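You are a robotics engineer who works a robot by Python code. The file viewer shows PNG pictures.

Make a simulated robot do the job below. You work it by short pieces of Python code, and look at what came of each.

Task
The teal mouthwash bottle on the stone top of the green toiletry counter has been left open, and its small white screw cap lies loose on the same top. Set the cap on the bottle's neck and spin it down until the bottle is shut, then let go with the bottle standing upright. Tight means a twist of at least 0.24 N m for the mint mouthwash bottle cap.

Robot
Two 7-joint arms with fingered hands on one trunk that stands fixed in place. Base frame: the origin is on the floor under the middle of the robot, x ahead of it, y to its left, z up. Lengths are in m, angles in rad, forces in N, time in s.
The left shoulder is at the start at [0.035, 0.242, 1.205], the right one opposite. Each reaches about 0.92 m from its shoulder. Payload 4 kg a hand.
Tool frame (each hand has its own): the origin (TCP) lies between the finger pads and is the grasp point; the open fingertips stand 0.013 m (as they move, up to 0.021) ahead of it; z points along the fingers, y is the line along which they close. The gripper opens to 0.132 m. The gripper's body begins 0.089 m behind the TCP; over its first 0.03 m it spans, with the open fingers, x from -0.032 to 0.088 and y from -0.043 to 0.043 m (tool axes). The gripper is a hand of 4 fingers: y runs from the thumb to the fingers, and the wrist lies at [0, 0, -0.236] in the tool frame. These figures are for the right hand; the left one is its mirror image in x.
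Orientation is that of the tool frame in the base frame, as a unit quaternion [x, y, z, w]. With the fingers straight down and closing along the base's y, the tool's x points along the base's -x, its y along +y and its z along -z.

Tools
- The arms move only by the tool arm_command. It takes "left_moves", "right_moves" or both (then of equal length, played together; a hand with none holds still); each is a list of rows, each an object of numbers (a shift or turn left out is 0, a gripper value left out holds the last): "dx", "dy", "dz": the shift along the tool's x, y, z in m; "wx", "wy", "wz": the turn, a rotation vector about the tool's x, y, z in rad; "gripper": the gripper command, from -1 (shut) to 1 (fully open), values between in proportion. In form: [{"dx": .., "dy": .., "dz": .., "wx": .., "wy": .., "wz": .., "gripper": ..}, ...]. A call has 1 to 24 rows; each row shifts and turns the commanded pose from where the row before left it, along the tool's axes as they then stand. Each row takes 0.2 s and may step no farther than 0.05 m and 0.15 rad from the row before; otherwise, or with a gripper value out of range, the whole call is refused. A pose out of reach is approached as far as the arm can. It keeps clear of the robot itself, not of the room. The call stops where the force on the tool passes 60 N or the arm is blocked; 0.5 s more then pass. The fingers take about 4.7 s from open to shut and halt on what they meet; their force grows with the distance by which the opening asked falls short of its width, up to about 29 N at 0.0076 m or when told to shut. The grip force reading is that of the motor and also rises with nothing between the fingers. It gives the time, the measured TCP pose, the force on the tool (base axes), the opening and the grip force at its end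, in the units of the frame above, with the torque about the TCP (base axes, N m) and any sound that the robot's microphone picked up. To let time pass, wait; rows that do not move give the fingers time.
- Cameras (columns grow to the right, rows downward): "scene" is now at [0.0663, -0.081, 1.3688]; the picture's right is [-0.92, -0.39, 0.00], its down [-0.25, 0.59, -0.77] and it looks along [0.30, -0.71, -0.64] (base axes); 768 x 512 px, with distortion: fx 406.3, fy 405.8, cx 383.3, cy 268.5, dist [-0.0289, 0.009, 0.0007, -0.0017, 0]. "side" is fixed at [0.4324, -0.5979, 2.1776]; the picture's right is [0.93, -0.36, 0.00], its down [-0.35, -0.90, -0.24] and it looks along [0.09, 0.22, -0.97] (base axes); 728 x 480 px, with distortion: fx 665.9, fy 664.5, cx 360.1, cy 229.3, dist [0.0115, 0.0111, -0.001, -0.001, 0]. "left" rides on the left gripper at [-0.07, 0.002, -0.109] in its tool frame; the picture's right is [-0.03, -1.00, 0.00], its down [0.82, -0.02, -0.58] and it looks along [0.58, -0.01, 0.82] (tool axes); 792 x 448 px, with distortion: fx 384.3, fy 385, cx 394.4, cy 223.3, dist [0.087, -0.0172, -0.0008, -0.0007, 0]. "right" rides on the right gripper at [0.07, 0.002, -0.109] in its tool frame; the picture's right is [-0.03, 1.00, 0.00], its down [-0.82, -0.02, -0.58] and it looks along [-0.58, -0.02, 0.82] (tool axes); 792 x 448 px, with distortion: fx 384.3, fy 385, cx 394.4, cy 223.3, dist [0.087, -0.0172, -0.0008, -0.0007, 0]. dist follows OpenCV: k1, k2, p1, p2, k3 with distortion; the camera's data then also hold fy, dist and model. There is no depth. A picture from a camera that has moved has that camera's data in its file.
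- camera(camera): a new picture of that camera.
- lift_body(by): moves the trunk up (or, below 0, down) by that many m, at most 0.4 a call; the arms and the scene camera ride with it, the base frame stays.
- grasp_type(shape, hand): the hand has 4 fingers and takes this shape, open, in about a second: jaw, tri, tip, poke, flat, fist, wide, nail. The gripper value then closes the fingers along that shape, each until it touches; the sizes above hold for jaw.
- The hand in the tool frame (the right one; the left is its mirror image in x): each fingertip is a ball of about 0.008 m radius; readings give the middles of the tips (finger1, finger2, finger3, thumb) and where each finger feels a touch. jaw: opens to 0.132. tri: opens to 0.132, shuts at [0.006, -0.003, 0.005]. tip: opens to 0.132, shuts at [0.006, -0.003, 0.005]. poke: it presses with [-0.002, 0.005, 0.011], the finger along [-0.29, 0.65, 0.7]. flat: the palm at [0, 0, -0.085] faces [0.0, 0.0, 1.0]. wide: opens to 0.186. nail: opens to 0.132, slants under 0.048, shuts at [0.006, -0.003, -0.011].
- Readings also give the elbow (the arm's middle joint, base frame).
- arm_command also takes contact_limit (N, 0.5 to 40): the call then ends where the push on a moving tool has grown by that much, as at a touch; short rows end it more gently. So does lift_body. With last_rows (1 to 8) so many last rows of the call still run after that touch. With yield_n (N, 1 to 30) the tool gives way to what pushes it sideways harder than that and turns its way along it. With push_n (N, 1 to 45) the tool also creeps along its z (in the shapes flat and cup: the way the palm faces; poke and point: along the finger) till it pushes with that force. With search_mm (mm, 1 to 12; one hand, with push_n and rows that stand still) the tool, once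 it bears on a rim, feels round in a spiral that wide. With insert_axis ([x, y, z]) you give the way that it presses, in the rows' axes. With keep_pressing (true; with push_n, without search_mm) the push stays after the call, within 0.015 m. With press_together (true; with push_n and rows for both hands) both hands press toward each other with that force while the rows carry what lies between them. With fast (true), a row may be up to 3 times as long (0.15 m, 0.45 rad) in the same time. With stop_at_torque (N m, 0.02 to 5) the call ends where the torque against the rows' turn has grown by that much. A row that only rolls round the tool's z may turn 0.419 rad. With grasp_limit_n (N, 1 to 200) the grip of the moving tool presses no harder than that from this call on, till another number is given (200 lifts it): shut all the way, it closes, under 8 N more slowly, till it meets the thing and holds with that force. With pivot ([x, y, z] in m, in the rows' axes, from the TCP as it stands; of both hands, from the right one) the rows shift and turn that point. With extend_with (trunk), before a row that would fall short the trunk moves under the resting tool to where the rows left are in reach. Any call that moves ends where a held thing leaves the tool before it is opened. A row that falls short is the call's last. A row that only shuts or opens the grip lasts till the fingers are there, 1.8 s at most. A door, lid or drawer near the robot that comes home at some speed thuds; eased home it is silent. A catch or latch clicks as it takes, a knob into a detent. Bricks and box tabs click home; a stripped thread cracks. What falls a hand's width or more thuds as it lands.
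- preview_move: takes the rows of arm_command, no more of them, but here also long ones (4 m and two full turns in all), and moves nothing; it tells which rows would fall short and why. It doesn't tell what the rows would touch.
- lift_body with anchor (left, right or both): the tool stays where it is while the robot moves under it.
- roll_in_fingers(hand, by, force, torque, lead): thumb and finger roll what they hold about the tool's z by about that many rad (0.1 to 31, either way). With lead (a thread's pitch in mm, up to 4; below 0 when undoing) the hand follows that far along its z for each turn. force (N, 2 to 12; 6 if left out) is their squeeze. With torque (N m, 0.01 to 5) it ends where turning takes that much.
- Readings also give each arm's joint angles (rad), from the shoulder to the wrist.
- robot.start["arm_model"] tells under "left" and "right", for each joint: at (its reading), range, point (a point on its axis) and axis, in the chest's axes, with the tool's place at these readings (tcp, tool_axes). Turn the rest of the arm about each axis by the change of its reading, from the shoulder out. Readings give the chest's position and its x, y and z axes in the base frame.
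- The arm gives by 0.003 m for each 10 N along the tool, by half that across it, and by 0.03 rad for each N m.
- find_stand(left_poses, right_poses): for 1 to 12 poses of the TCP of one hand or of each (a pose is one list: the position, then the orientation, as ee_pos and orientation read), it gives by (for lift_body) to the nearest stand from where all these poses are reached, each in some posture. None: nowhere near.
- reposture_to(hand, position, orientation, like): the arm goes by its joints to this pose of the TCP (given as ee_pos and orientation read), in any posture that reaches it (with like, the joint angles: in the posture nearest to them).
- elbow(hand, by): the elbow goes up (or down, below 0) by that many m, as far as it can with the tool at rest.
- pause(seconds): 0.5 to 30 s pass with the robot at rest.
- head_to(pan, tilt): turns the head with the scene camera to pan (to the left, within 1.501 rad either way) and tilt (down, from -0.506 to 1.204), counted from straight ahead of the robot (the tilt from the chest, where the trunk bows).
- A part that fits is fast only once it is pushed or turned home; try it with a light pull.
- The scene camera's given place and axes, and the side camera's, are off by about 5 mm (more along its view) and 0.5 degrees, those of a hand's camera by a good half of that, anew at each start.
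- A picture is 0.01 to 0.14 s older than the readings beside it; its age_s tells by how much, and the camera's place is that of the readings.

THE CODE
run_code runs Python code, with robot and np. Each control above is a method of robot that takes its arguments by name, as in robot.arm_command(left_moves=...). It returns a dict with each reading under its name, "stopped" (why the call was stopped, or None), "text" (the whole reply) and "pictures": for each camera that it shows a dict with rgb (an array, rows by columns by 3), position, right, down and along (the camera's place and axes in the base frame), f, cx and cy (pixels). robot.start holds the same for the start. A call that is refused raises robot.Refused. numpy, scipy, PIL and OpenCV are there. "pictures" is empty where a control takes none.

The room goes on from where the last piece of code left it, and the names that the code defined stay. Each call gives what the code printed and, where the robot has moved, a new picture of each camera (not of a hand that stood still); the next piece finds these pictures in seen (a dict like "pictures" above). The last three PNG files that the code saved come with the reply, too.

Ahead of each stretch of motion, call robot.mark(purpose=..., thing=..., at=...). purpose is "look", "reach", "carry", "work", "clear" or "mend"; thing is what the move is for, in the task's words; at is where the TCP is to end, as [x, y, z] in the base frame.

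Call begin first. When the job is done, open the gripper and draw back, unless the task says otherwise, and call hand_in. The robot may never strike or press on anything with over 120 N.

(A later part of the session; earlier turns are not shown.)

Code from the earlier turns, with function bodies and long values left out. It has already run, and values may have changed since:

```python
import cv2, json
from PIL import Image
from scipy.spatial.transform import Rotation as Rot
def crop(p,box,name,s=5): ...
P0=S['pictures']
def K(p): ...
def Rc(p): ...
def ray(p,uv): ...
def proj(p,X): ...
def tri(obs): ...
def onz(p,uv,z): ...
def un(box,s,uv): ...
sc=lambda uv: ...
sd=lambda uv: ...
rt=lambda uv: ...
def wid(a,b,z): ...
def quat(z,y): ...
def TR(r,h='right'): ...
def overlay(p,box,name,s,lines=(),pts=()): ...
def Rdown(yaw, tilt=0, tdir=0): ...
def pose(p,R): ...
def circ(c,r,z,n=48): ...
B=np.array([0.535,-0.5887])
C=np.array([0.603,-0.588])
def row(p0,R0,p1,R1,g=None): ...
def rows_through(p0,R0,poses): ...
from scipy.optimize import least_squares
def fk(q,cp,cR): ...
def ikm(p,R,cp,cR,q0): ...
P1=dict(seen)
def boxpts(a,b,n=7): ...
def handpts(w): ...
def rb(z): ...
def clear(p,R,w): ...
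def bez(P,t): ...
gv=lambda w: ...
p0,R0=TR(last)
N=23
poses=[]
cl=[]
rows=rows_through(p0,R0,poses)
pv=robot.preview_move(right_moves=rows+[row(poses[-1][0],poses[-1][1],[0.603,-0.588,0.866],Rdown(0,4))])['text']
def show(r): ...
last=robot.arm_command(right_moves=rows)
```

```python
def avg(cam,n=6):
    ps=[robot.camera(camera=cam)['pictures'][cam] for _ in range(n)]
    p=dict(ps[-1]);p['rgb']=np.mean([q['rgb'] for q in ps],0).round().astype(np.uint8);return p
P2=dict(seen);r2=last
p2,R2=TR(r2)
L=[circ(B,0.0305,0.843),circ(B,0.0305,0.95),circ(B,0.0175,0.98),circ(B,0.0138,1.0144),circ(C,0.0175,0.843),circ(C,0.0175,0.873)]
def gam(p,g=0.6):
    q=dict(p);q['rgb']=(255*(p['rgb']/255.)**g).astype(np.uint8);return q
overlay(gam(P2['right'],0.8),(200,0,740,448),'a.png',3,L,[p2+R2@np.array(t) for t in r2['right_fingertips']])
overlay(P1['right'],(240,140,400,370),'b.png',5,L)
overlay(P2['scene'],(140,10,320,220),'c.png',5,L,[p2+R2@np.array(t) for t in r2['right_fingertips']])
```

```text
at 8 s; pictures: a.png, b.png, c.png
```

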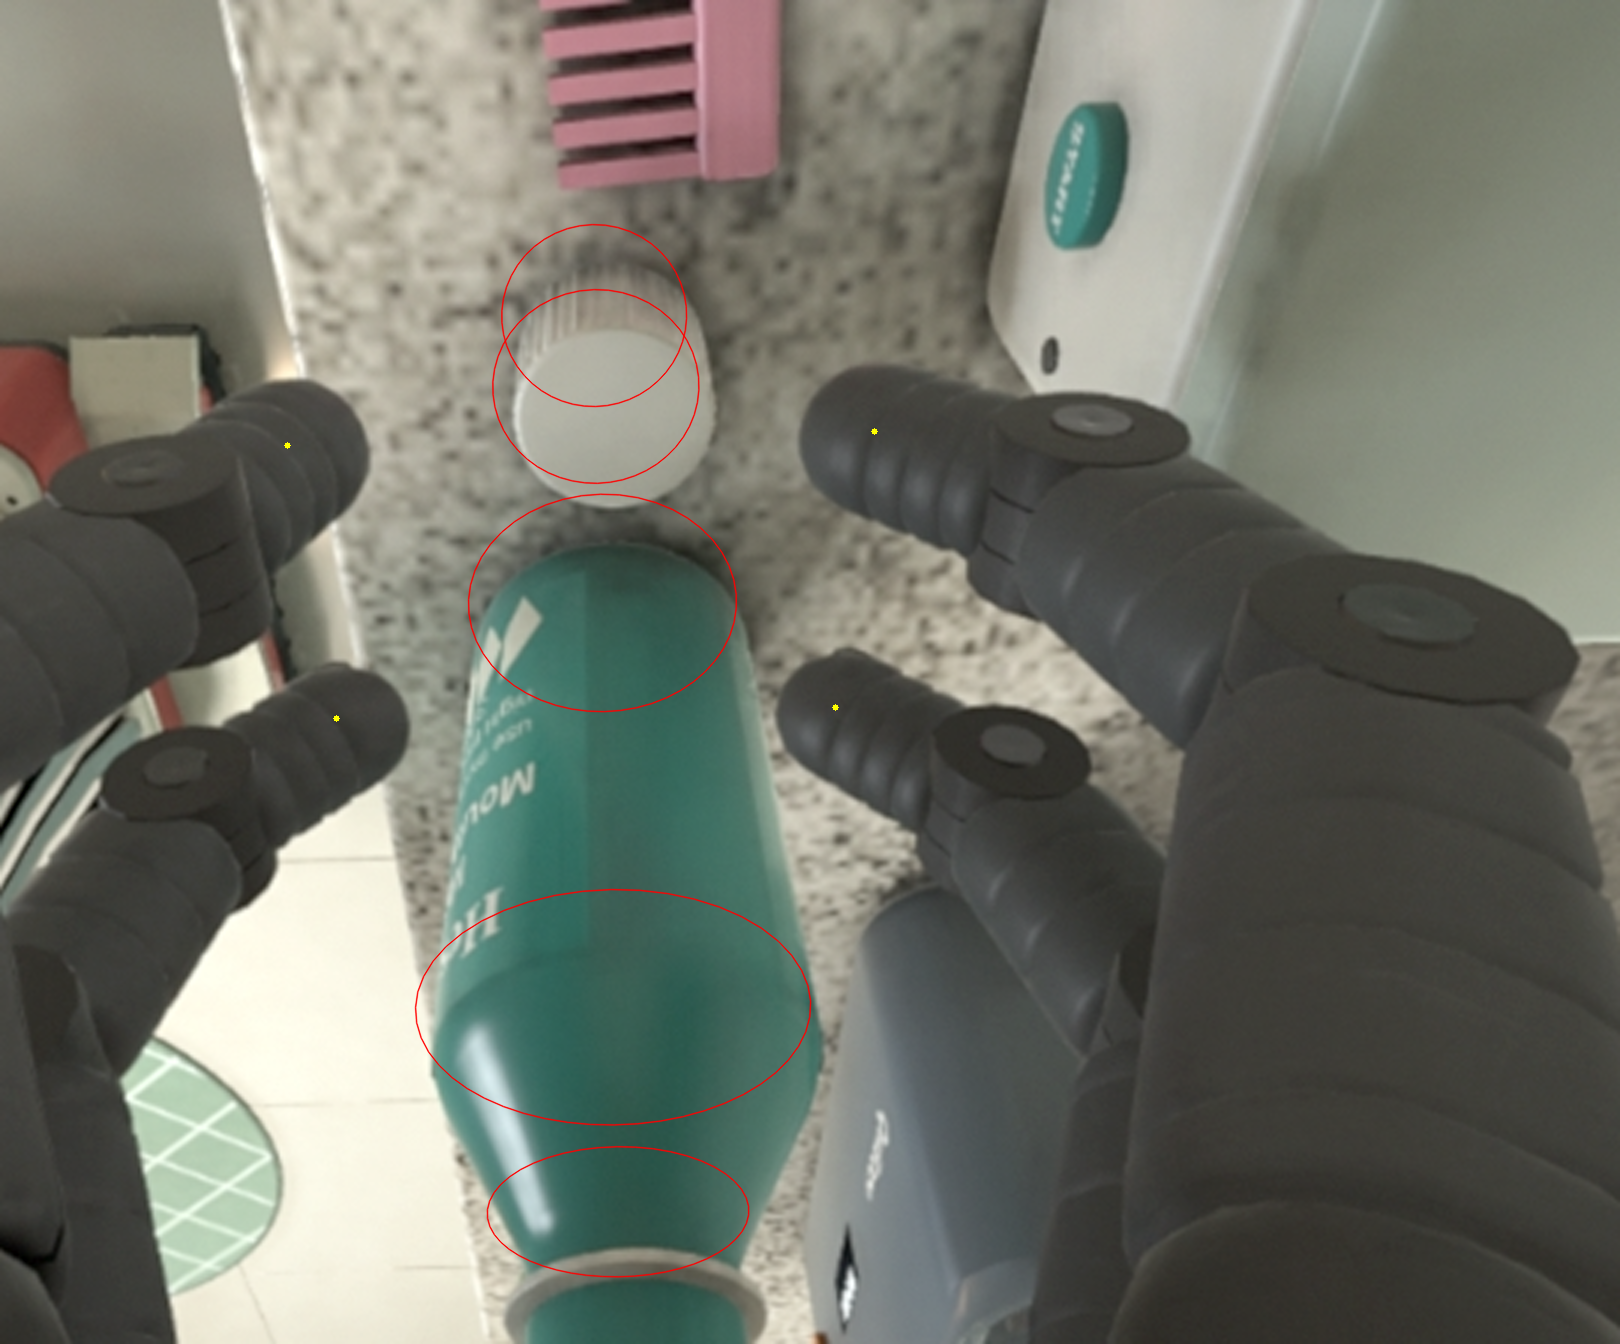

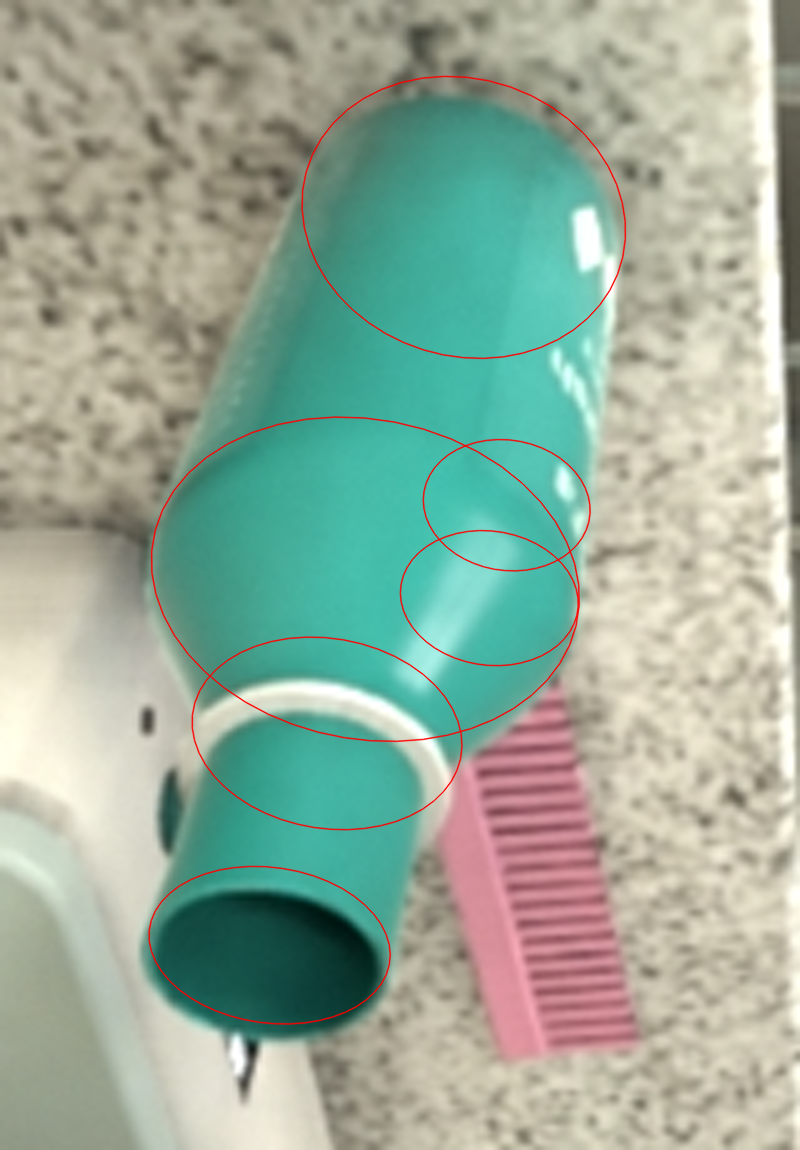

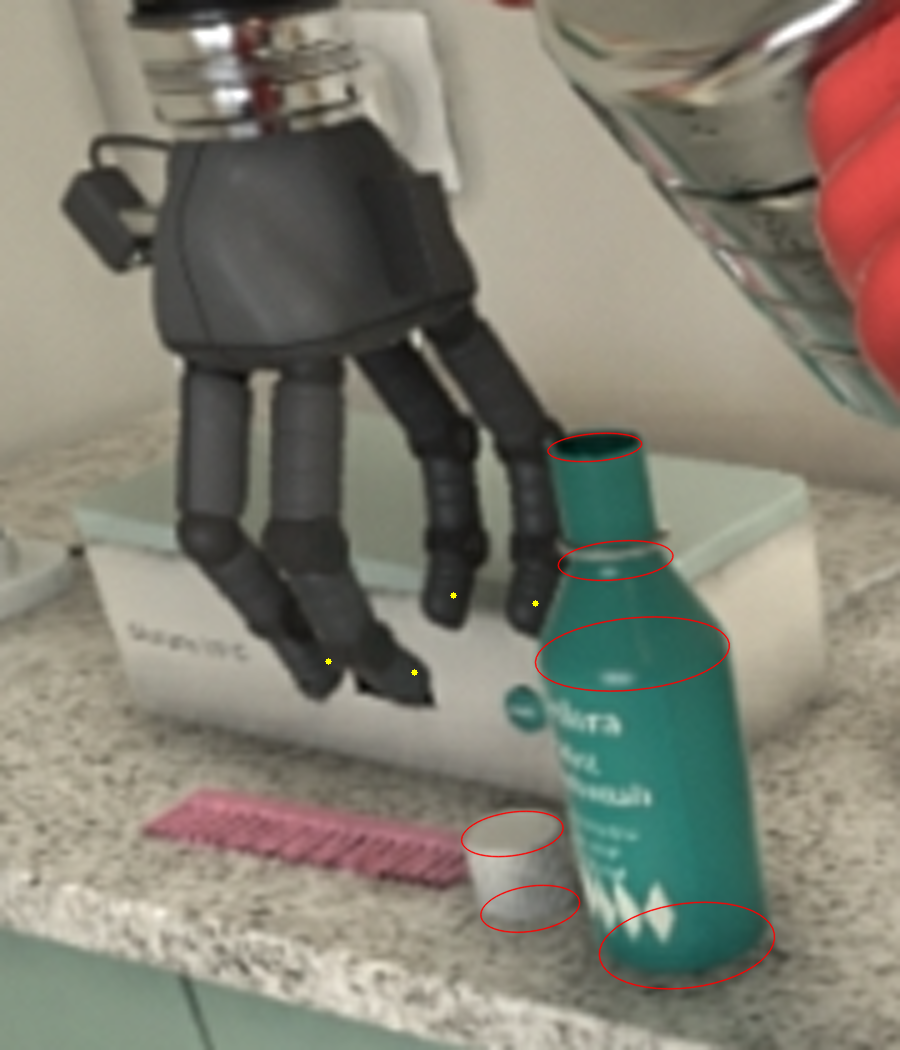

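```python
views={'r0':(P0['right'],'r'),'r1':(P1['right'],'r'),'r2':(P2['right'],'r'),'s0':(P0['scene'],'s'),'s2':(P2['scene'],'s'),'d':(P1['side'],'d')}
def corr(p,e):
    R=Rc(p);q=dict(p);q['position']=np.array(p['position'])+R@e[:3];R=R@Rot.from_rotvec(e[3:6]).as_matrix()
    q['right'],q['down'],q['along']=R.T;return q
xs=np.arange(0.33,0.80,0.0005);ys=np.arange(-0.53,-0.74,-0.0005)
def rect(p,z):
    X,Y=np.meshgrid(xs,ys);uv=proj(p,np.c_[X.ravel(),Y.ravel(),np.full(X.size,z)]).reshape(*X.shape,2).astype(np.float32)
    return cv2.remap(p['rgb'],uv[...,0],uv[...,1],cv2.INTER_CUBIC)
RE={k:rect(v[0],0.849) for k,v in views.items()}
Image.fromarray(np.hstack([np.vstack([RE[k] for k in ['r0','r1','r2']]),np.vstack([RE[k] for k in ['s0','s2','d']])])).save('a.png')
crop(gam(P2['right'],1.2),(360,75,450,185),'b.png',10)
crop(gam(P2['right'],0.7),(330,300,490,448),'c.png',6)
```

```text
at 8 s; pictures: a.png, b.png, c.png
```

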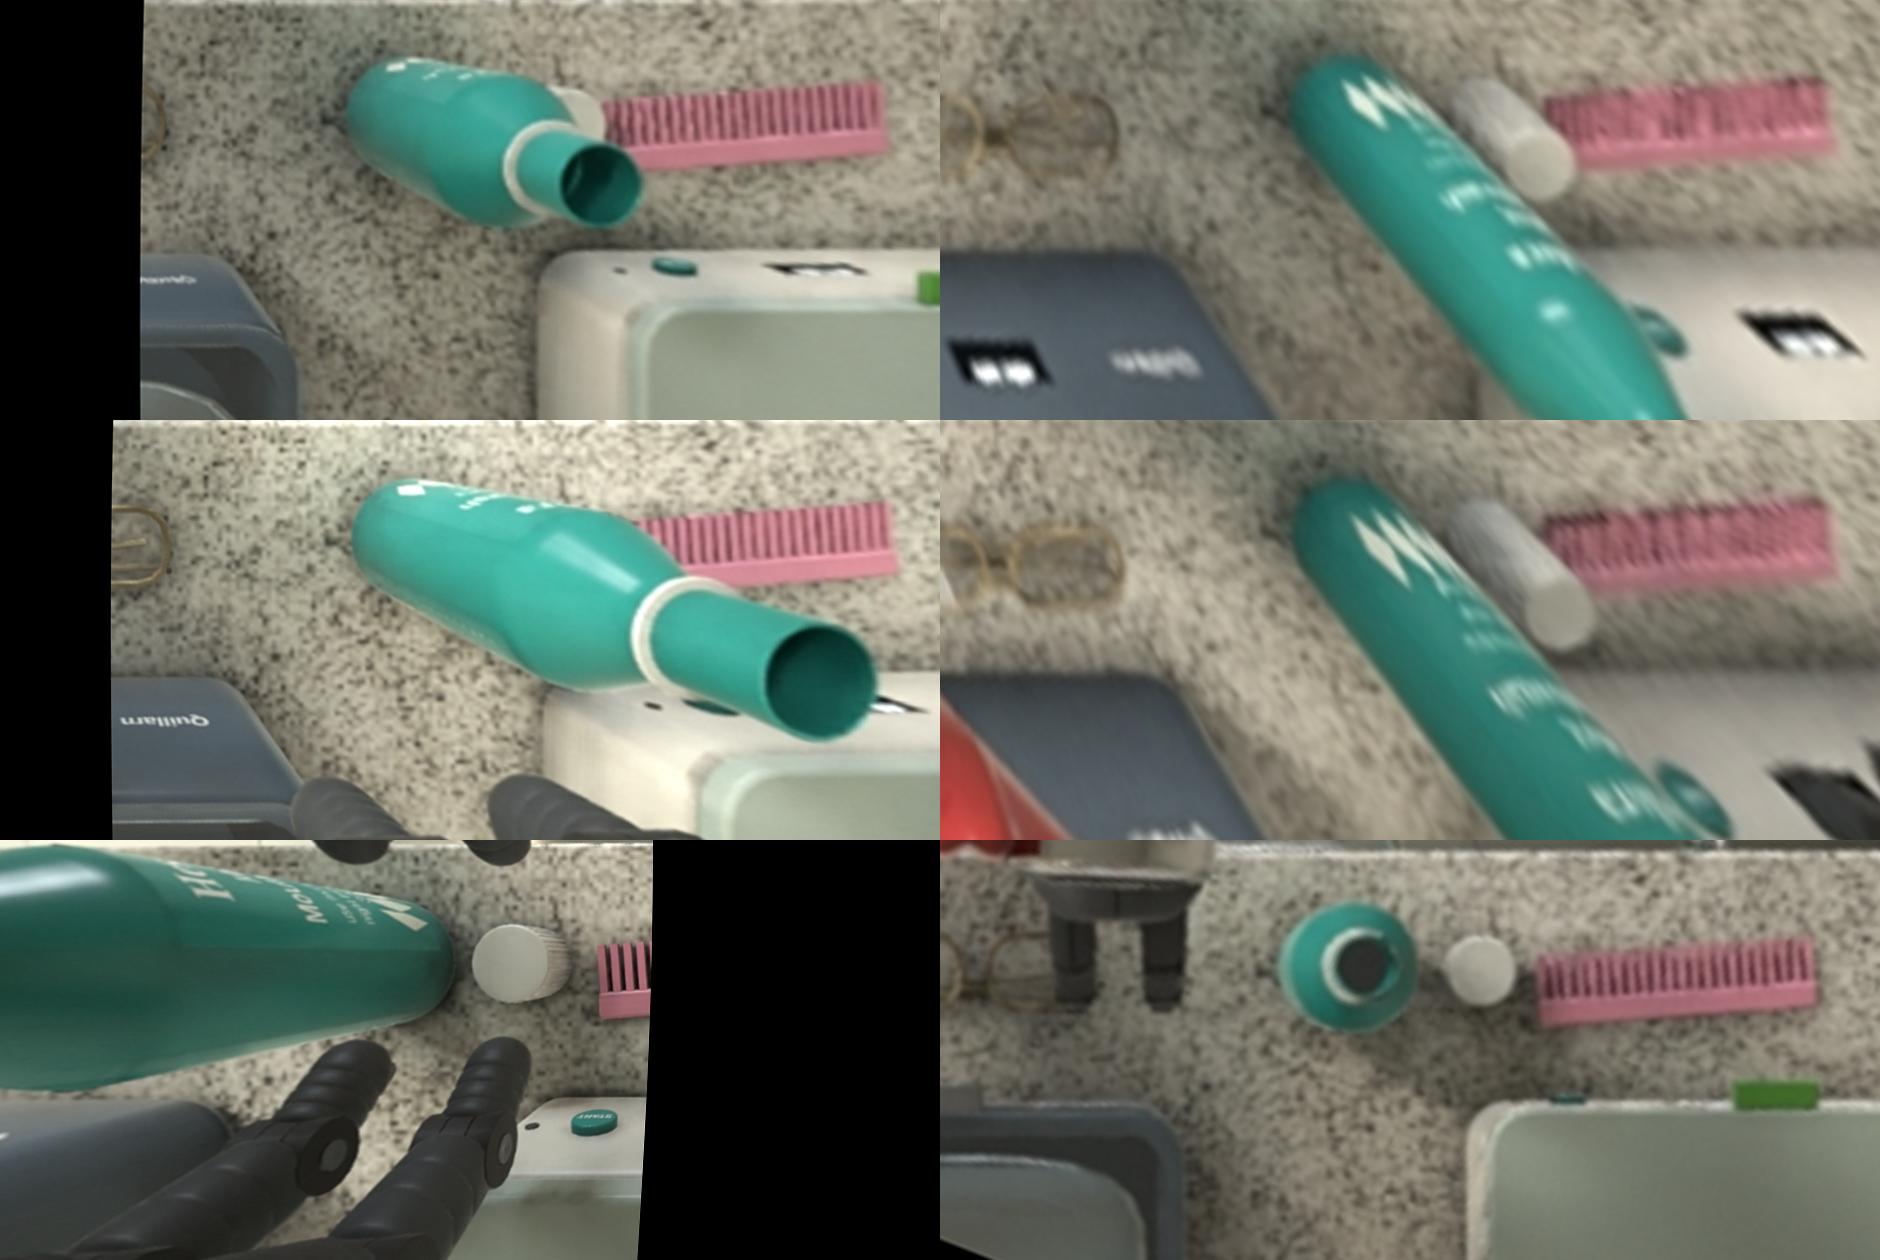

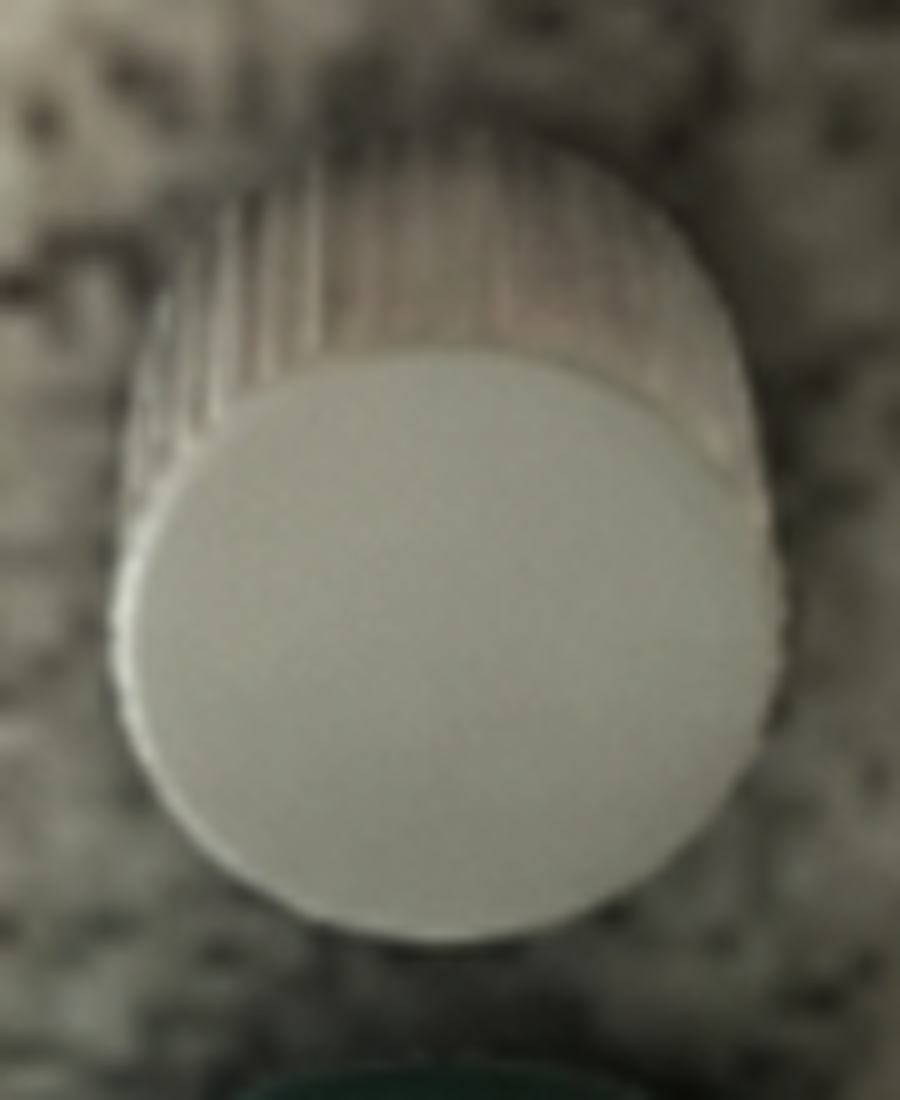

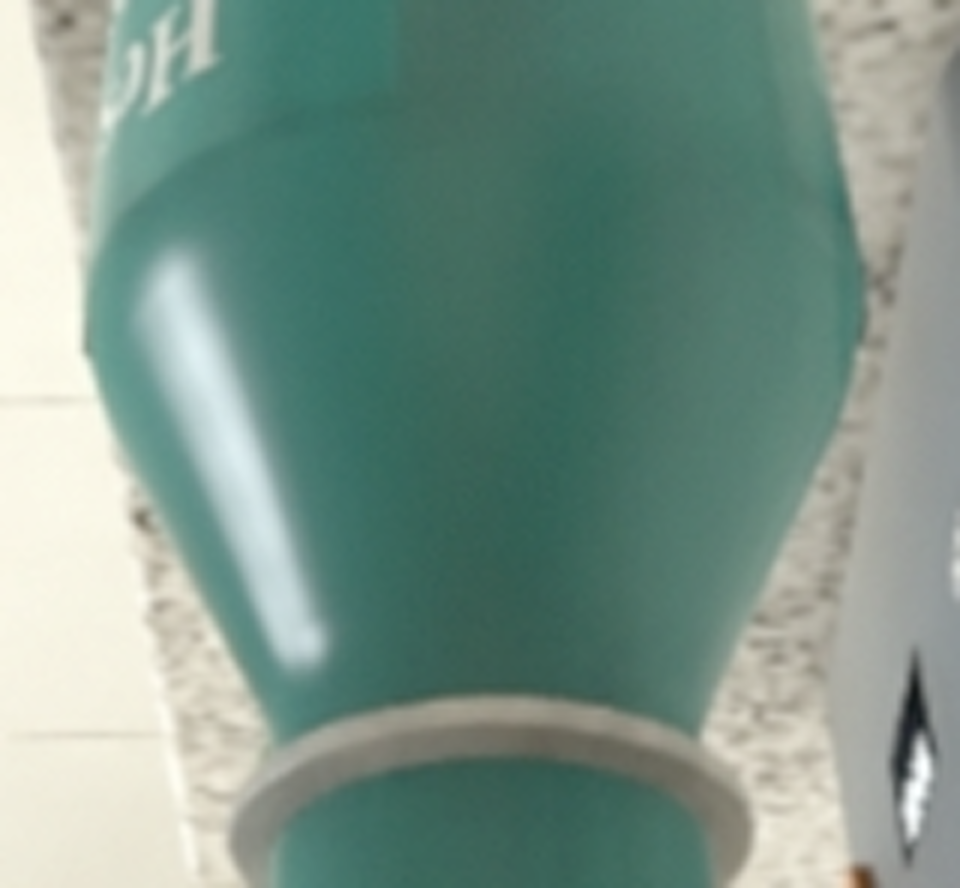

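```python
def hp(im):
    g=cv2.cvtColor(im,cv2.COLOR_RGB2GRAY).astype(np.float32);g=np.log(g+10);return cv2.GaussianBlur(g,(0,0),1.6)-cv2.GaussianBlur(g,(0,0),7)
def stone(im):
    f=im.astype(float);b=cv2.GaussianBlur(f,(0,0),2)
    return (abs(b[...,0]-b[...,1])<0.13*b[...,1])&(b[...,1]-b[...,2]>0.04*b[...,1])&(b.sum(2)>120)
M=[]
def match(a,b,th=0.62,h=18,sr=26):
    A,Bm=hp(RE[a]),hp(RE[b]);sa,sb=stone(RE[a]),stone(RE[b]);out=[]
    for j in range(h+sr,len(ys)-h-sr,14):
        for i in range(h+sr,len(xs)-h-sr,14):
            if sa[j-h:j+h+1,i-h:i+h+1].mean()<0.97: continue
            if ys[j]<-0.645 and (xs[i]>0.585 or xs[i]<0.47): continue
            c=cv2.matchTemplate(Bm[j-h-sr:j+h+sr+1,i-h-sr:i+h+sr+1],A[j-h:j+h+1,i-h:i+h+1],cv2.TM_CCOEFF_NORMED)
            _,m,_,(u,v)=cv2.minMaxLoc(c)
            if m<th or min(u,v)==0 or max(u,v)==2*sr: continue
            du=u-sr+0.5*(c[v,u-1]-c[v,u+1])/(c[v,u-1]-2*m+c[v,u+1]);dv=v-sr+0.5*(c[v-1,u]-c[v+1,u])/(c[v-1,u]-2*m+c[v+1,u])
            out.append([*proj(views[a][0],[xs[i],ys[j],0.849])[0],*proj(views[b][0],[xs[i]+du*0.0005,ys[j]-dv*0.0005,0.849])[0],du,dv])
    out=np.array(out)
    if len(out):
        med=np.median(out[:,4:],0);out=out[np.linalg.norm(out[:,4:]-med,axis=1)<7];print(a,b,len(out),med*0.5)
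        if len(out)>40: out=out[np.linspace(0,len(out)-1,40).astype(int)]
        if len(out): M.append((a,b,out[:,:2],out[:,2:4]))
for a,b in [('r0','r1'),('r0','r2'),('r1','r2'),('r0','d'),('r2','d'),('r1','d'),('s0','r0'),('s0','d'),('s2','d'),('s0','s2')]: match(a,b)
def rays(p,uv):
    n=cv2.undistortPoints(np.array(uv,float).reshape(-1,1,2),K(p),np.array(p['dist'],float))[:,0]
    return np.c_[n,np.ones(len(n))]@Rc(p).T
def onzs(p,uv,z):
    d=rays(p,uv);o=np.array(p['position']);return o+d*((z-o[2])/d[:,2])[:,None]
U=lambda box,s,L:np.array([un(box,s,u) for u in L])
E=[('r0','neck',U((280,80),6,[(216,665),(396,675),(300,590),(312,747)])),
   ('r1','neck',U((240,140),5,[(140,958),(386,975),(250,886),(277,1042),(165,912),(345,915),(180,1012),(360,1018)])),
   ('s0','neck',U((210,170),8,[(301,167),(425,150),(365,129),(362,188)])),
   ('s2','neck',U((140,10),5,[(550,447),(643,442),(596,431),(596,458)])),
   ('r2','ringin',U((330,300),6,[(490,757),(400,768),(580,768),(320,803),(660,803),(274,860),(711,860)])),
   ('r1','ringin',U((240,140),5,[(300,710),(240,722),(360,722),(405,760),(421,800),(205,760)])),
   ('r0','ringin',U((280,80),6,[(325,505),(275,520),(380,525),(411,570),(250,555)])),
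   ('r2','captop',U((360,75),10,[(112,640),(783,640),(445,942),(445,338),(210,845),(675,850),(220,415),(680,405)])),
   ('r0','captop',U((280,80),6,[(440,674),(485,656),(505,615)])),
   ('d','captop',U((370,310),7,[(424,340),(551,340),(488,279),(488,405)])),
   ('s0','captop',U((210,170),8,[(186,605),(260,558),(250,636)])),
   ('s2','captop',U((140,10),5,[(464,838),(562,828),(513,812),(513,854)])),
   ('r2','capbot',U((360,75),10,[(440,125),(600,160),(690,245),(240,195),(150,320)])),
   ('s2','capbot',U((140,10),5,[(528,921),(490,912)])),
   ('s0','capbot',U((210,170),8,[(265,720),(222,703)])),
   ('r2','sh',U((330,300),6,[(85,330),(864,320),(250,135),(150,195),(340,112)])),
   ('r1','sh',U((240,140),5,[(146,580),(578,620),(200,478),(260,448)])),
]
def unpack(v):
    return {'r':v[0:6],'s':v[6:12],'d':v[12:18]},v[18],{'neck':(v[19:21],v[21],v[22]),'ringin':(v[19:21],v[21],v[23]),'sh':(v[19:21],v[24],v[25]),'captop':(v[26:28],v[28],v[29]),'capbot':(v[26:28],v[28],v[18])}
def cams(v):
    e,zc,cs=unpack(v)
    return {k:corr(p,e[c]+v[30+6*i:36+6*i]) for i,(k,(p,c)) in enumerate(views.items())}
def res(v):
    e,zc,cs=unpack(v);V=cams(v);o=[]
    for a,b,ua,ub in M: o.append((proj(V[b],onzs(V[a],ua,zc))-ub).ravel()/0.6)
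    for k,c,uv in E:
        cc,r,z=cs[c];X=onzs(V[k],uv,z);d=X[:,:2]-cc;X[:,:2]=cc+d/np.linalg.norm(d,axis=1)[:,None]*r
        o.append((proj(V[k],X)-uv).ravel()/0.6)
    o+= [e['r'][:3]/0.0025,e['r'][3:]/0.005,e['s'][:3]/0.005,e['s'][3:]/0.009,e['d'][:3]/0.006,e['d'][3:]/0.009,(v[30:].reshape(-1,6)/[3e-4,3e-4,3e-4,1e-3,1e-3,1e-3]).ravel()]
    return np.concatenate(o)
v0=np.r_[np.zeros(18),0.849,0.534,-0.589,0.0138,1.017,0.987,0.03,0.955,0.6,-0.59,0.0165,0.876,np.zeros(6*len(views))]
sol=least_squares(res,v0,loss='soft_l1',x_scale=0.001);v=sol.x
print(unpack(v),np.sqrt(np.mean(sol.fun**2)));print(np.sqrt(np.diag(np.linalg.inv(sol.jac.T@sol.jac)))[:30]);print(v[30:].reshape(-1,6))
```

```text
r0 r1 419 [2.0357 0.7086]
r0 r2 43 [-1.3044  2.2772]
r1 r2 46 [-3.4781  1.6594]
r0 d 411 [-2.812   6.1053]
r2 d 82 [-1.4035  4.0946]
r1 d 352 [-4.8865  5.3013]
s0 r0 411 [-0.1697  4.0247]
s0 d 402 [-2.8786 10.1389]
s2 d 357 [-2.5381  9.8298]
s0 s2 488 [-0.2265  0.4216]
({'r': array([-0.0012, -0.001 , -0.0002, -0.0028, -0.    ,  0.0029]), 's': array([-0.0003, -0.004 ,  0.0023,  0.0006,  0.0023, -0.0012]), 'd': array([ 0.0003, -0.0011, -0.0005,  0.0037, -0.0001, -0.0022])}, np.float64(0.8509195701806311), {'neck': (array([ 0.5316, -0.5889]), np.float64(0.013622650357796692), np.float64(1.0189210174897088)), 'ringin': (array([ 0.5316, -0.5889]), np.float64(0.013622650357796692), np.float64(0.9920932565418841)), 'sh': (array([ 0.5316, -0.5889]), np.float64(0.02968248440390199), np.float64(0.9560655564073844)), 'captop': (array([ 0.6003, -0.5899]), np.float64(0.016883016621822705), np.float64(0.8770512231288314)), 'capbot': (array([ 0.6003, -0.5899]), np.float64(0.016883016621822705), np.float64(0.8509195701806311))}) 0.39337005179798995
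[0.0007 0.0015 0.0018 0.0015 0.0024 0.0031 0.0024 0.0022 0.002  0.0015
 0.0031 0.0025 0.005  0.0053 0.0032 0.0041 0.0038 0.0039 0.0025 0.0003
 0.0003 0.0001 0.0024 0.0024 0.0002 0.0024 0.0004 0.0005 0.0001 0.0025]
[[-0.0002  0.0001  0.0001 -0.0009  0.0001 -0.0009]
 [ 0.0002 -0.0001 -0.0001  0.0007  0.0004  0.0004]
 [-0.     -0.      0.      0.     -0.0006  0.0004]
 [ 0.     -0.      0.     -0.      0.     -0.0001]
 [-0.      0.     -0.      0.      0.      0.0001]
 [ 0.     -0.     -0.      0.     -0.     -0.    ]]
at 8 s; pictures: none, as the robot has not moved
```

```python
V=cams(v);ER,ES,ED=v[:6].copy(),v[6:12].copy(),v[12:18].copy()
B=v[19:21].copy();C=v[26:28].copy()
def tool_onx(p,uv,x,pp,RR):
    o,d=ray(p,uv);o=RR.T@(o-pp);d=RR.T@d;return o+d*(x-o[0])/d[0]
for nm,uv,x in [('PIP',(1408,613),0.0285),('PIP out',(1578,660),0.0285),('PIP in',(1248,600),0.0285),('DIP',(1092,421),0.0275),('DIP out',(1190,440),0.0275),('DIP2',(1013,745),-0.0085),('DIPl',(147,467),0.0275),('DIP2l',(177,766),-0.0085),('tip',(872,437),0.018),('tipl',(298,452),0.018),('tip2',(830,708),-0.018),('tip2l',(355,722),-0.018)]:
    print(nm,tool_onx(V['r2'],un((200,0),3,uv),x,p2,R2))
print('button',tri([(V['r2'],un((200,0),3,(1072,176))),(V['s2'],un((140,10),5,(522,710))),(V['r0'],un((280,80),6,(160,802)))]))
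print('led',tri([(V['r2'],un((200,0),3,(1050,355))),(V['r1'],un((240,140),5,(147,720))),(V['r0'],un((280,80),6,(131,707)))]))
def ony(p,uv,y):
    o,d=ray(p,uv); return o+d*(y-o[1])/d[1]
print('lid front edge',ony(V['r2'],un((200,0),3,(1260,150)),-0.659),ony(V['r2'],un((200,0),3,(1320,150)),-0.659),ony(V['s2'],un((140,10),5,(390,565)),-0.659),ony(V['s2'],un((140,10),5,(390,590)),-0.659))
print('lid edge from top',[onz(V['d'],u,0.93) for u in [(470,382),(457,392),(500,371),(453,400)]])
for uv,x in [((400,178),-0.052),((440,175),-0.052),((412,295),-0.052),((447,285),-0.052),((360,180),-0.03),((380,295),-0.032)]:
    print('block',tool_onx(V['s2'],un((140,10),5,uv),x,p2,R2))
crop(gam(avg('scene'),0.6),(140,15,270,160),'a.png',7)
```

```text
PIP [ 0.0285  0.0511 -0.0467]
PIP out [ 0.0285  0.0573 -0.0521]
PIP in [ 0.0285  0.0425 -0.0446]
DIP [ 0.0275  0.0438 -0.0138]
DIP out [ 0.0275  0.0501 -0.0184]
DIP2 [-0.0085  0.0437 -0.0142]
DIPl [ 0.0275 -0.0379 -0.0178]
DIP2l [-0.0085 -0.0448 -0.0144]
tip [0.018  0.0299 0.0054]
tipl [ 0.018  -0.0314  0.0055]
tip2 [-0.018   0.029   0.0052]
tip2l [-0.018  -0.0304  0.0046]
button (array([ 0.6407, -0.6515,  0.8908]), [0.0003, 0.0004, 0.0006])
led (array([ 0.6156, -0.6544,  0.8907]), [0.0001, 0.0001, 0.0001])
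lid front edge [ 0.6513 -0.659   0.9197] [ 0.6542 -0.659   0.9305] [ 0.6965 -0.659   0.9357] [ 0.6996 -0.659   0.9257]
lid edge from top [array([ 0.6288, -0.6495,  0.93  ]), array([ 0.5997, -0.6572,  0.93  ]), array([ 0.688 , -0.6514,  0.93  ]), array([ 0.5873, -0.6675,  0.93  ])]
block [-0.052  -0.011  -0.1362]
block [-0.052   0.0049 -0.1342]
block [-0.052  -0.0186 -0.1075]
block [-0.052  -0.0038 -0.107 ]
block [-0.03   -0.0036 -0.1343]
block [-0.032  -0.0104 -0.1053]
at 8 s; pictures: a.png
```

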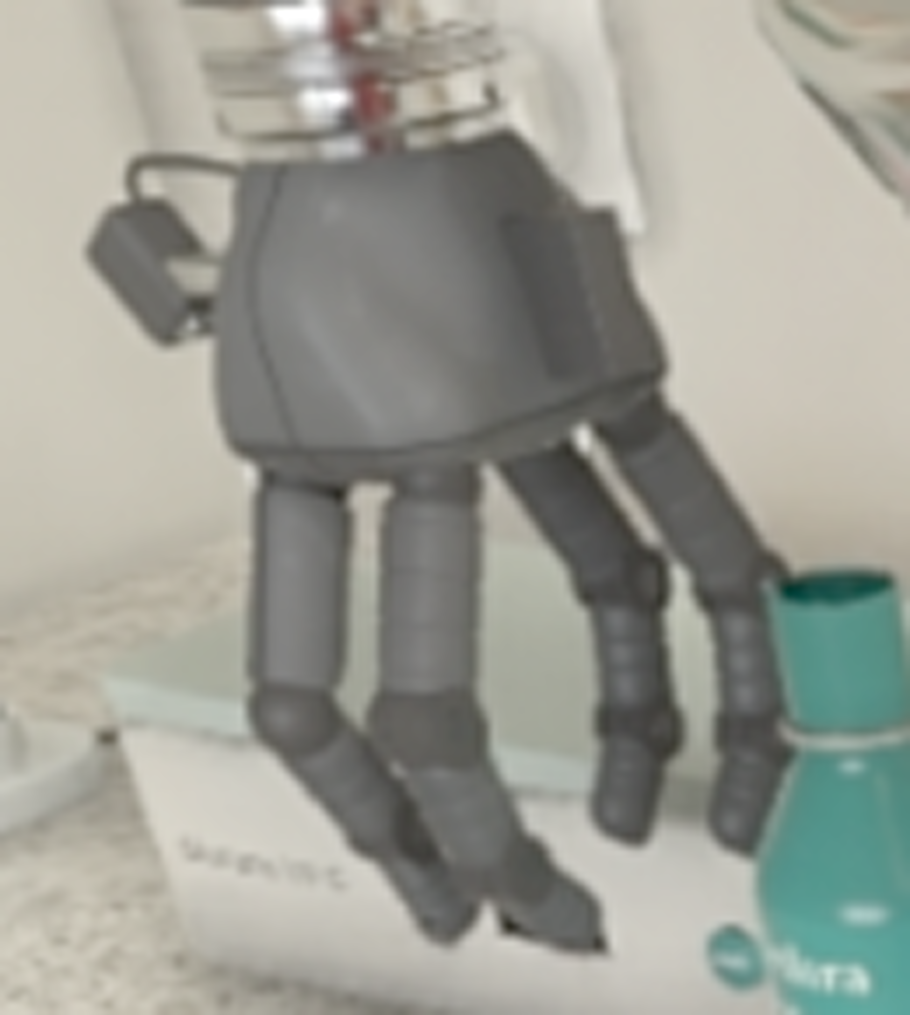

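```python
def rb(z): return np.interp(z,[0.84,0.957,0.986,0.9875,0.993,0.9935,1.02],[0.030,0.030,0.0145,0.017,0.017,0.0137,0.0137])
def handpts(w):
    h=w/2+0.017;k=0.060-(0.046-w)*0.2
    F=np.r_[boxpts([-0.027,w/2,-0.01],[0.027,h,0.015]),boxpts([-0.0285,w/2+0.005,-0.089],[0.0285,k,-0.01],9)]
    return {'fing':np.r_[F,F*[1,-1,1]],'palm':boxpts([-0.033,-0.043,-0.2],[0.033,0.043,-0.089],13),'block':boxpts([-0.054,-0.009,-0.138],[-0.03,0.009,-0.104],9),'cam':boxpts([0.03,-0.016,-0.13],[0.09,0.016,-0.09])}
def clear(p,R,w):
    o={};bx=1
    for k,X in handpts(w).items():
        W=p+X@R.T;d=np.linalg.norm(W[:,:2]-B,axis=1)-rb(W[:,2]);dz=W[:,2]-1.02
        o[k]=round(float(np.where(dz>0,np.hypot(np.maximum(d,0),dz),d).min()),4)
        d=np.hypot(np.maximum(0.608-W[:,0],0),np.maximum(W[:,1]+0.6694,0))-0.015;dz=W[:,2]-0.937
        bx=min(bx,np.where(dz>0,np.hypot(np.maximum(d,0),dz),d).min())
    o['box']=round(float(bx),4);return o
for yaw in [0,10,15,20,25]:
    for tl in [3,4,5]:
        R=Rdown(yaw,tl);print(yaw,tl,clear(np.r_[C,0.8665]-R@[0,0,0.005],R,0.036))
```

```text
0 3 {'fing': 0.0146, 'palm': 0.0134, 'block': 0.0018, 'cam': 0.0751, 'box': 0.0065}
0 4 {'fing': 0.0145, 'palm': 0.0153, 'block': 0.0042, 'cam': 0.0764, 'box': 0.0065}
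0 5 {'fing': 0.0143, 'palm': 0.0172, 'block': 0.0066, 'cam': 0.0777, 'box': 0.0065}
10 3 {'fing': 0.0103, 'palm': 0.0122, 'block': 0.0011, 'cam': 0.0739, 'box': 0.0062}
10 4 {'fing': 0.0102, 'palm': 0.0141, 'block': 0.0035, 'cam': 0.0752, 'box': 0.0062}
10 5 {'fing': 0.0101, 'palm': 0.016, 'block': 0.0059, 'cam': 0.0765, 'box': 0.0058}
15 3 {'fing': 0.0086, 'palm': 0.0108, 'block': 0.0022, 'cam': 0.0726, 'box': 0.005}
15 4 {'fing': 0.0085, 'palm': 0.0127, 'block': 0.0046, 'cam': 0.0739, 'box': 0.0049}
15 5 {'fing': 0.0084, 'palm': 0.0146, 'block': 0.0069, 'cam': 0.0752, 'box': 0.0045}
20 3 {'fing': 0.0065, 'palm': 0.0089, 'block': 0.0047, 'cam': 0.0711, 'box': 0.0033}
20 4 {'fing': 0.0066, 'palm': 0.0108, 'block': 0.0069, 'cam': 0.0724, 'box': 0.003}
20 5 {'fing': 0.0065, 'palm': 0.0127, 'block': 0.0091, 'cam': 0.0737, 'box': 0.0027}
25 3 {'fing': 0.0041, 'palm': 0.0065, 'block': 0.008, 'cam': 0.0694, 'box': 0.0009}
25 4 {'fing': 0.0043, 'palm': 0.0084, 'block': 0.0101, 'cam': 0.0707, 'box': 0.0006}
25 5 {'fing': 0.0042, 'palm': 0.0103, 'block': 0.0121, 'cam': 0.072, 'box': 0.0003}
at 8 s; pictures: none, as the robot has not moved
```

```python
def clear(p,R,w):
    o={};bx=1
    for k,X in handpts(w).items():
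        W=p+X@R.T;d=np.linalg.norm(W[:,:2]-B,axis=1)-rb(W[:,2]);dz=W[:,2]-1.02
        o[k]=round(float(np.where(dz>0,np.hypot(np.maximum(d,0),dz),d).min()),4)
        d=np.hypot(np.maximum(0.615-W[:,0],0),np.maximum(W[:,1]+0.6734,0))-0.019;dz=W[:,2]-0.937
        bx=min(bx,np.where(dz>0,np.hypot(np.maximum(d,0),dz),d).min())
    o['box']=round(float(bx),4);return o
def boxline(z): return [[0.596,-0.78,z]]+[[0.615+0.019*np.cos(a),-0.6734+0.019*np.sin(a),z] for a in np.linspace(np.pi,np.pi/2,10)]+[[0.66,-0.6544,z],[0.7,-0.6544,z]]
L=[boxline(0.851),boxline(0.925),circ(B,0.0297,0.956),circ(B,0.0136,1.019),circ(C,0.0169,0.877)]
overlay(V['d'],(380,330,520,440),'a.png',7,L);overlay(V['r0'],(240,90,400,250),'b.png',6,L)
for tl in [3,4,5,6]:
    best=[]
    for yaw in range(-20,31,5):
        for td in range(-30,31,10):
            R=Rdown(yaw,tl,td);c=clear(np.r_[C,0.8665]-R@[0,0,0.005],R,0.036);best.append((min(c.values()),yaw,td,c))
    best.sort(key=lambda x:-x[0]);print(tl,*best[:3],sep='\n')
```

```text
3
(0.005, 20, -10, {'fing': 0.0065, 'palm': 0.0086, 'block': 0.005, 'cam': 0.0709, 'box': 0.0051})
(0.0047, 20, 0, {'fing': 0.0065, 'palm': 0.0089, 'block': 0.0047, 'cam': 0.0711, 'box': 0.0056})
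(0.0046, 20, -20, {'fing': 0.0064, 'palm': 0.0081, 'block': 0.0052, 'cam': 0.0707, 'box': 0.0046})
4
(0.0058, 20, 10, {'fing': 0.0066, 'palm': 0.011, 'block': 0.0062, 'cam': 0.0724, 'box': 0.0058})
(0.0054, 20, 20, {'fing': 0.0066, 'palm': 0.0109, 'block': 0.0054, 'cam': 0.0723, 'box': 0.0065})
(0.0051, 20, 0, {'fing': 0.0066, 'palm': 0.0108, 'block': 0.0069, 'cam': 0.0724, 'box': 0.0051})
5
(0.0065, 0, 0, {'fing': 0.0143, 'palm': 0.0172, 'block': 0.0066, 'cam': 0.0777, 'box': 0.0065})
(0.0065, 20, 20, {'fing': 0.0065, 'palm': 0.0129, 'block': 0.0073, 'cam': 0.0735, 'box': 0.0065})
(0.0064, 0, 10, {'fing': 0.0143, 'palm': 0.0171, 'block': 0.0064, 'cam': 0.0776, 'box': 0.0067})
6
(0.0079, 5, 20, {'fing': 0.0119, 'palm': 0.0183, 'block': 0.008, 'cam': 0.0782, 'box': 0.0079})
(0.0078, 10, 10, {'fing': 0.0099, 'palm': 0.0179, 'block': 0.008, 'cam': 0.0777, 'box': 0.0078})
(0.0077, 15, 20, {'fing': 0.0082, 'palm': 0.0165, 'block': 0.0078, 'cam': 0.0762, 'box': 0.0077})
at 8 s; pictures: a.png, b.png
```

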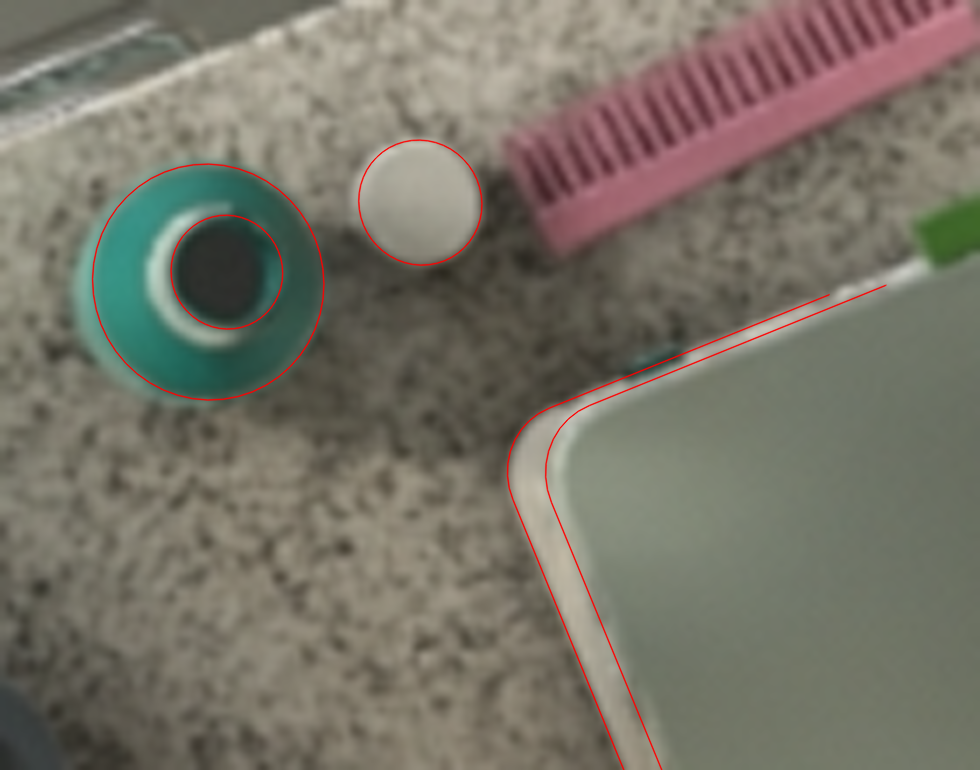

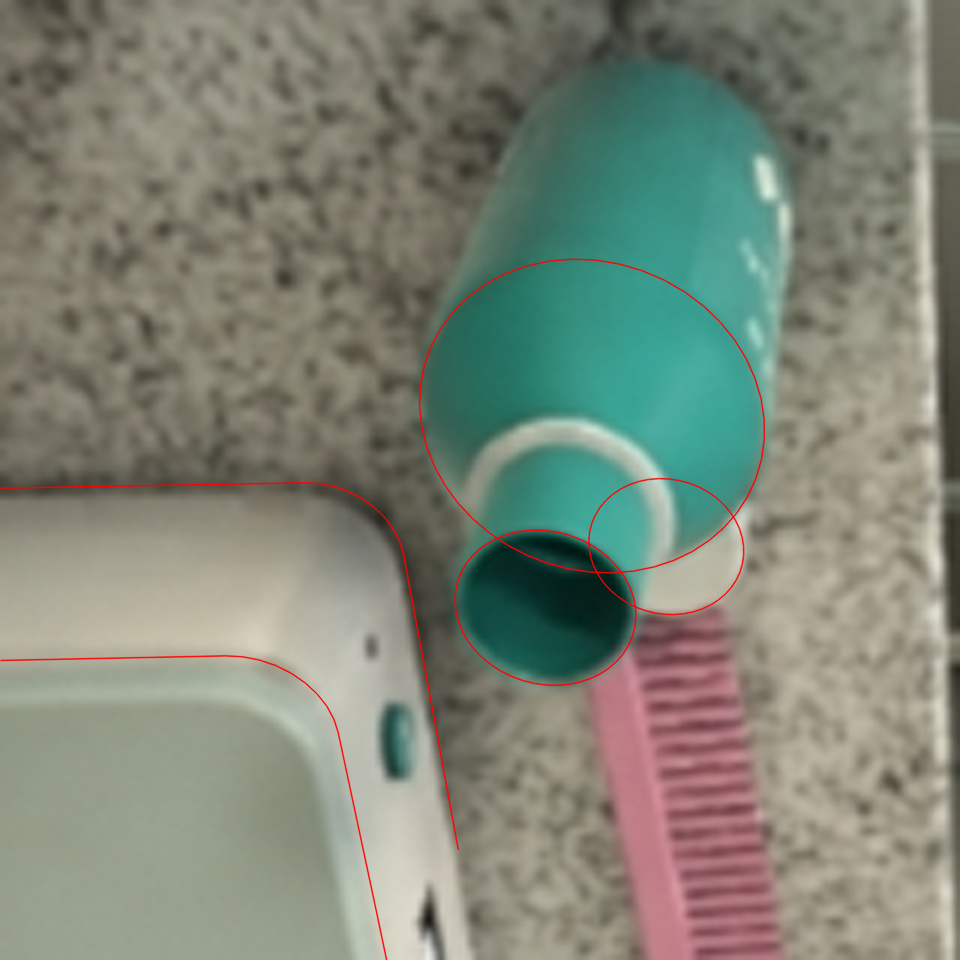

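```python
Rg=Rdown(0,5);pg=np.r_[C,0.8665]-Rg@[0,0,0.005]
def slerp(Ra,Rb,t): return Ra@Rot.from_rotvec(Rot.from_matrix(Ra.T@Rb).as_rotvec()*t).as_matrix()
p0,R0=TR(last);poses=[]
for i in range(1,15):
    t=i/14;p=bez([p0,[0.604,-0.587,0.91],pg],t);R=slerp(R0,Rg,min(1,t*1.5));poses.append((p,R,gv(0.036)));print(p,clear(p,R,0.036))
rows=rows_through(p0,R0,poses);pv=robot.preview_move(right_moves=rows)['text'];print(pv)
if pv.startswith('every'):
    robot.mark(purpose='reach',thing='white screw cap',at=list(map(float,pg)))
    last=robot.arm_command(right_moves=rows,contact_limit=4);show(last)
```

```text
[ 0.6129 -0.5862  0.9448] {'fing': 0.0254, 'palm': 0.0439, 'block': 0.0385, 'cam': 0.1045, 'box': 0.0188}
[ 0.6115 -0.5863  0.939 ] {'fing': 0.0241, 'palm': 0.041, 'block': 0.0332, 'cam': 0.1028, 'box': 0.0142}
[ 0.6102 -0.5865  0.9333] {'fing': 0.0229, 'palm': 0.0389, 'block': 0.0282, 'cam': 0.1015, 'box': 0.0108}
[ 0.609  -0.5867  0.9276] {'fing': 0.0218, 'palm': 0.0376, 'block': 0.0235, 'cam': 0.1004, 'box': 0.0097}
[ 0.6078 -0.587   0.9219] {'fing': 0.0207, 'palm': 0.0366, 'block': 0.0194, 'cam': 0.0995, 'box': 0.0095}
[ 0.6068 -0.5872  0.9162] {'fing': 0.0198, 'palm': 0.0357, 'block': 0.0165, 'cam': 0.0986, 'box': 0.0092}
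[ 0.6058 -0.5875  0.9105] {'fing': 0.0189, 'palm': 0.0349, 'block': 0.0152, 'cam': 0.0977, 'box': 0.0089}
[ 0.6048 -0.5878  0.9049] {'fing': 0.0181, 'palm': 0.0341, 'block': 0.0145, 'cam': 0.0937, 'box': 0.0086}
[ 0.604  -0.5881  0.8993] {'fing': 0.0173, 'palm': 0.0302, 'block': 0.0138, 'cam': 0.0936, 'box': 0.0083}
[ 0.6032 -0.5884  0.8937] {'fing': 0.0167, 'palm': 0.0315, 'block': 0.0131, 'cam': 0.0919, 'box': 0.008}
[ 0.6025 -0.5887  0.8881] {'fing': 0.0162, 'palm': 0.0278, 'block': 0.0124, 'cam': 0.0882, 'box': 0.0077}
[ 0.6018 -0.5891  0.8825] {'fing': 0.0156, 'palm': 0.0242, 'block': 0.0085, 'cam': 0.0846, 'box': 0.0073}
[ 0.6013 -0.5895  0.877 ] {'fing': 0.0149, 'palm': 0.0207, 'block': 0.0083, 'cam': 0.0811, 'box': 0.0069}
[ 0.6008 -0.5899  0.8715] {'fing': 0.0143, 'palm': 0.0172, 'block': 0.0066, 'cam': 0.0777, 'box': 0.0065}
every row is in reach
right fingertips at the last pose, as now bent (base frame): [[0.618, -0.62, 0.866], [0.582, -0.62, 0.869], [0.582, -0.558, 0.869], [0.618, -0.558, 0.865]]
clock: 11.9
right_ee_pos: [0.6006, -0.5897, 0.8734]
right_orientation: [0.999, 0.001, -0.045, -0.001]
right_force: [-0.3, -0.1, -0.3]
right_wrist_torque: [-0.01, -0.03, -0.02]
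right_width: 0.0349
right_grasp_force: 0.2
right_shape: jaw
right_fingertips: [[0.0177, 0.0261, 0.0046], [-0.0186, 0.0262, 0.0048], [-0.0184, -0.026, 0.0054], [0.0177, -0.0262, 0.007]]
right_joint angles: [-0.934, 2.347, 0.63, 0.731, -0.932, 1.525, -1.831]
right_elbow: [0.3125, -0.4806, 1.1378]
right joints allow a turn about the tool's z of: [4.887, -1.222]
trunk travel left (down, up): [-0.272, 0.483]
chest position: [0.049, 0.0002, 1.045]
at 12 s; pictures: scene, right, side
```

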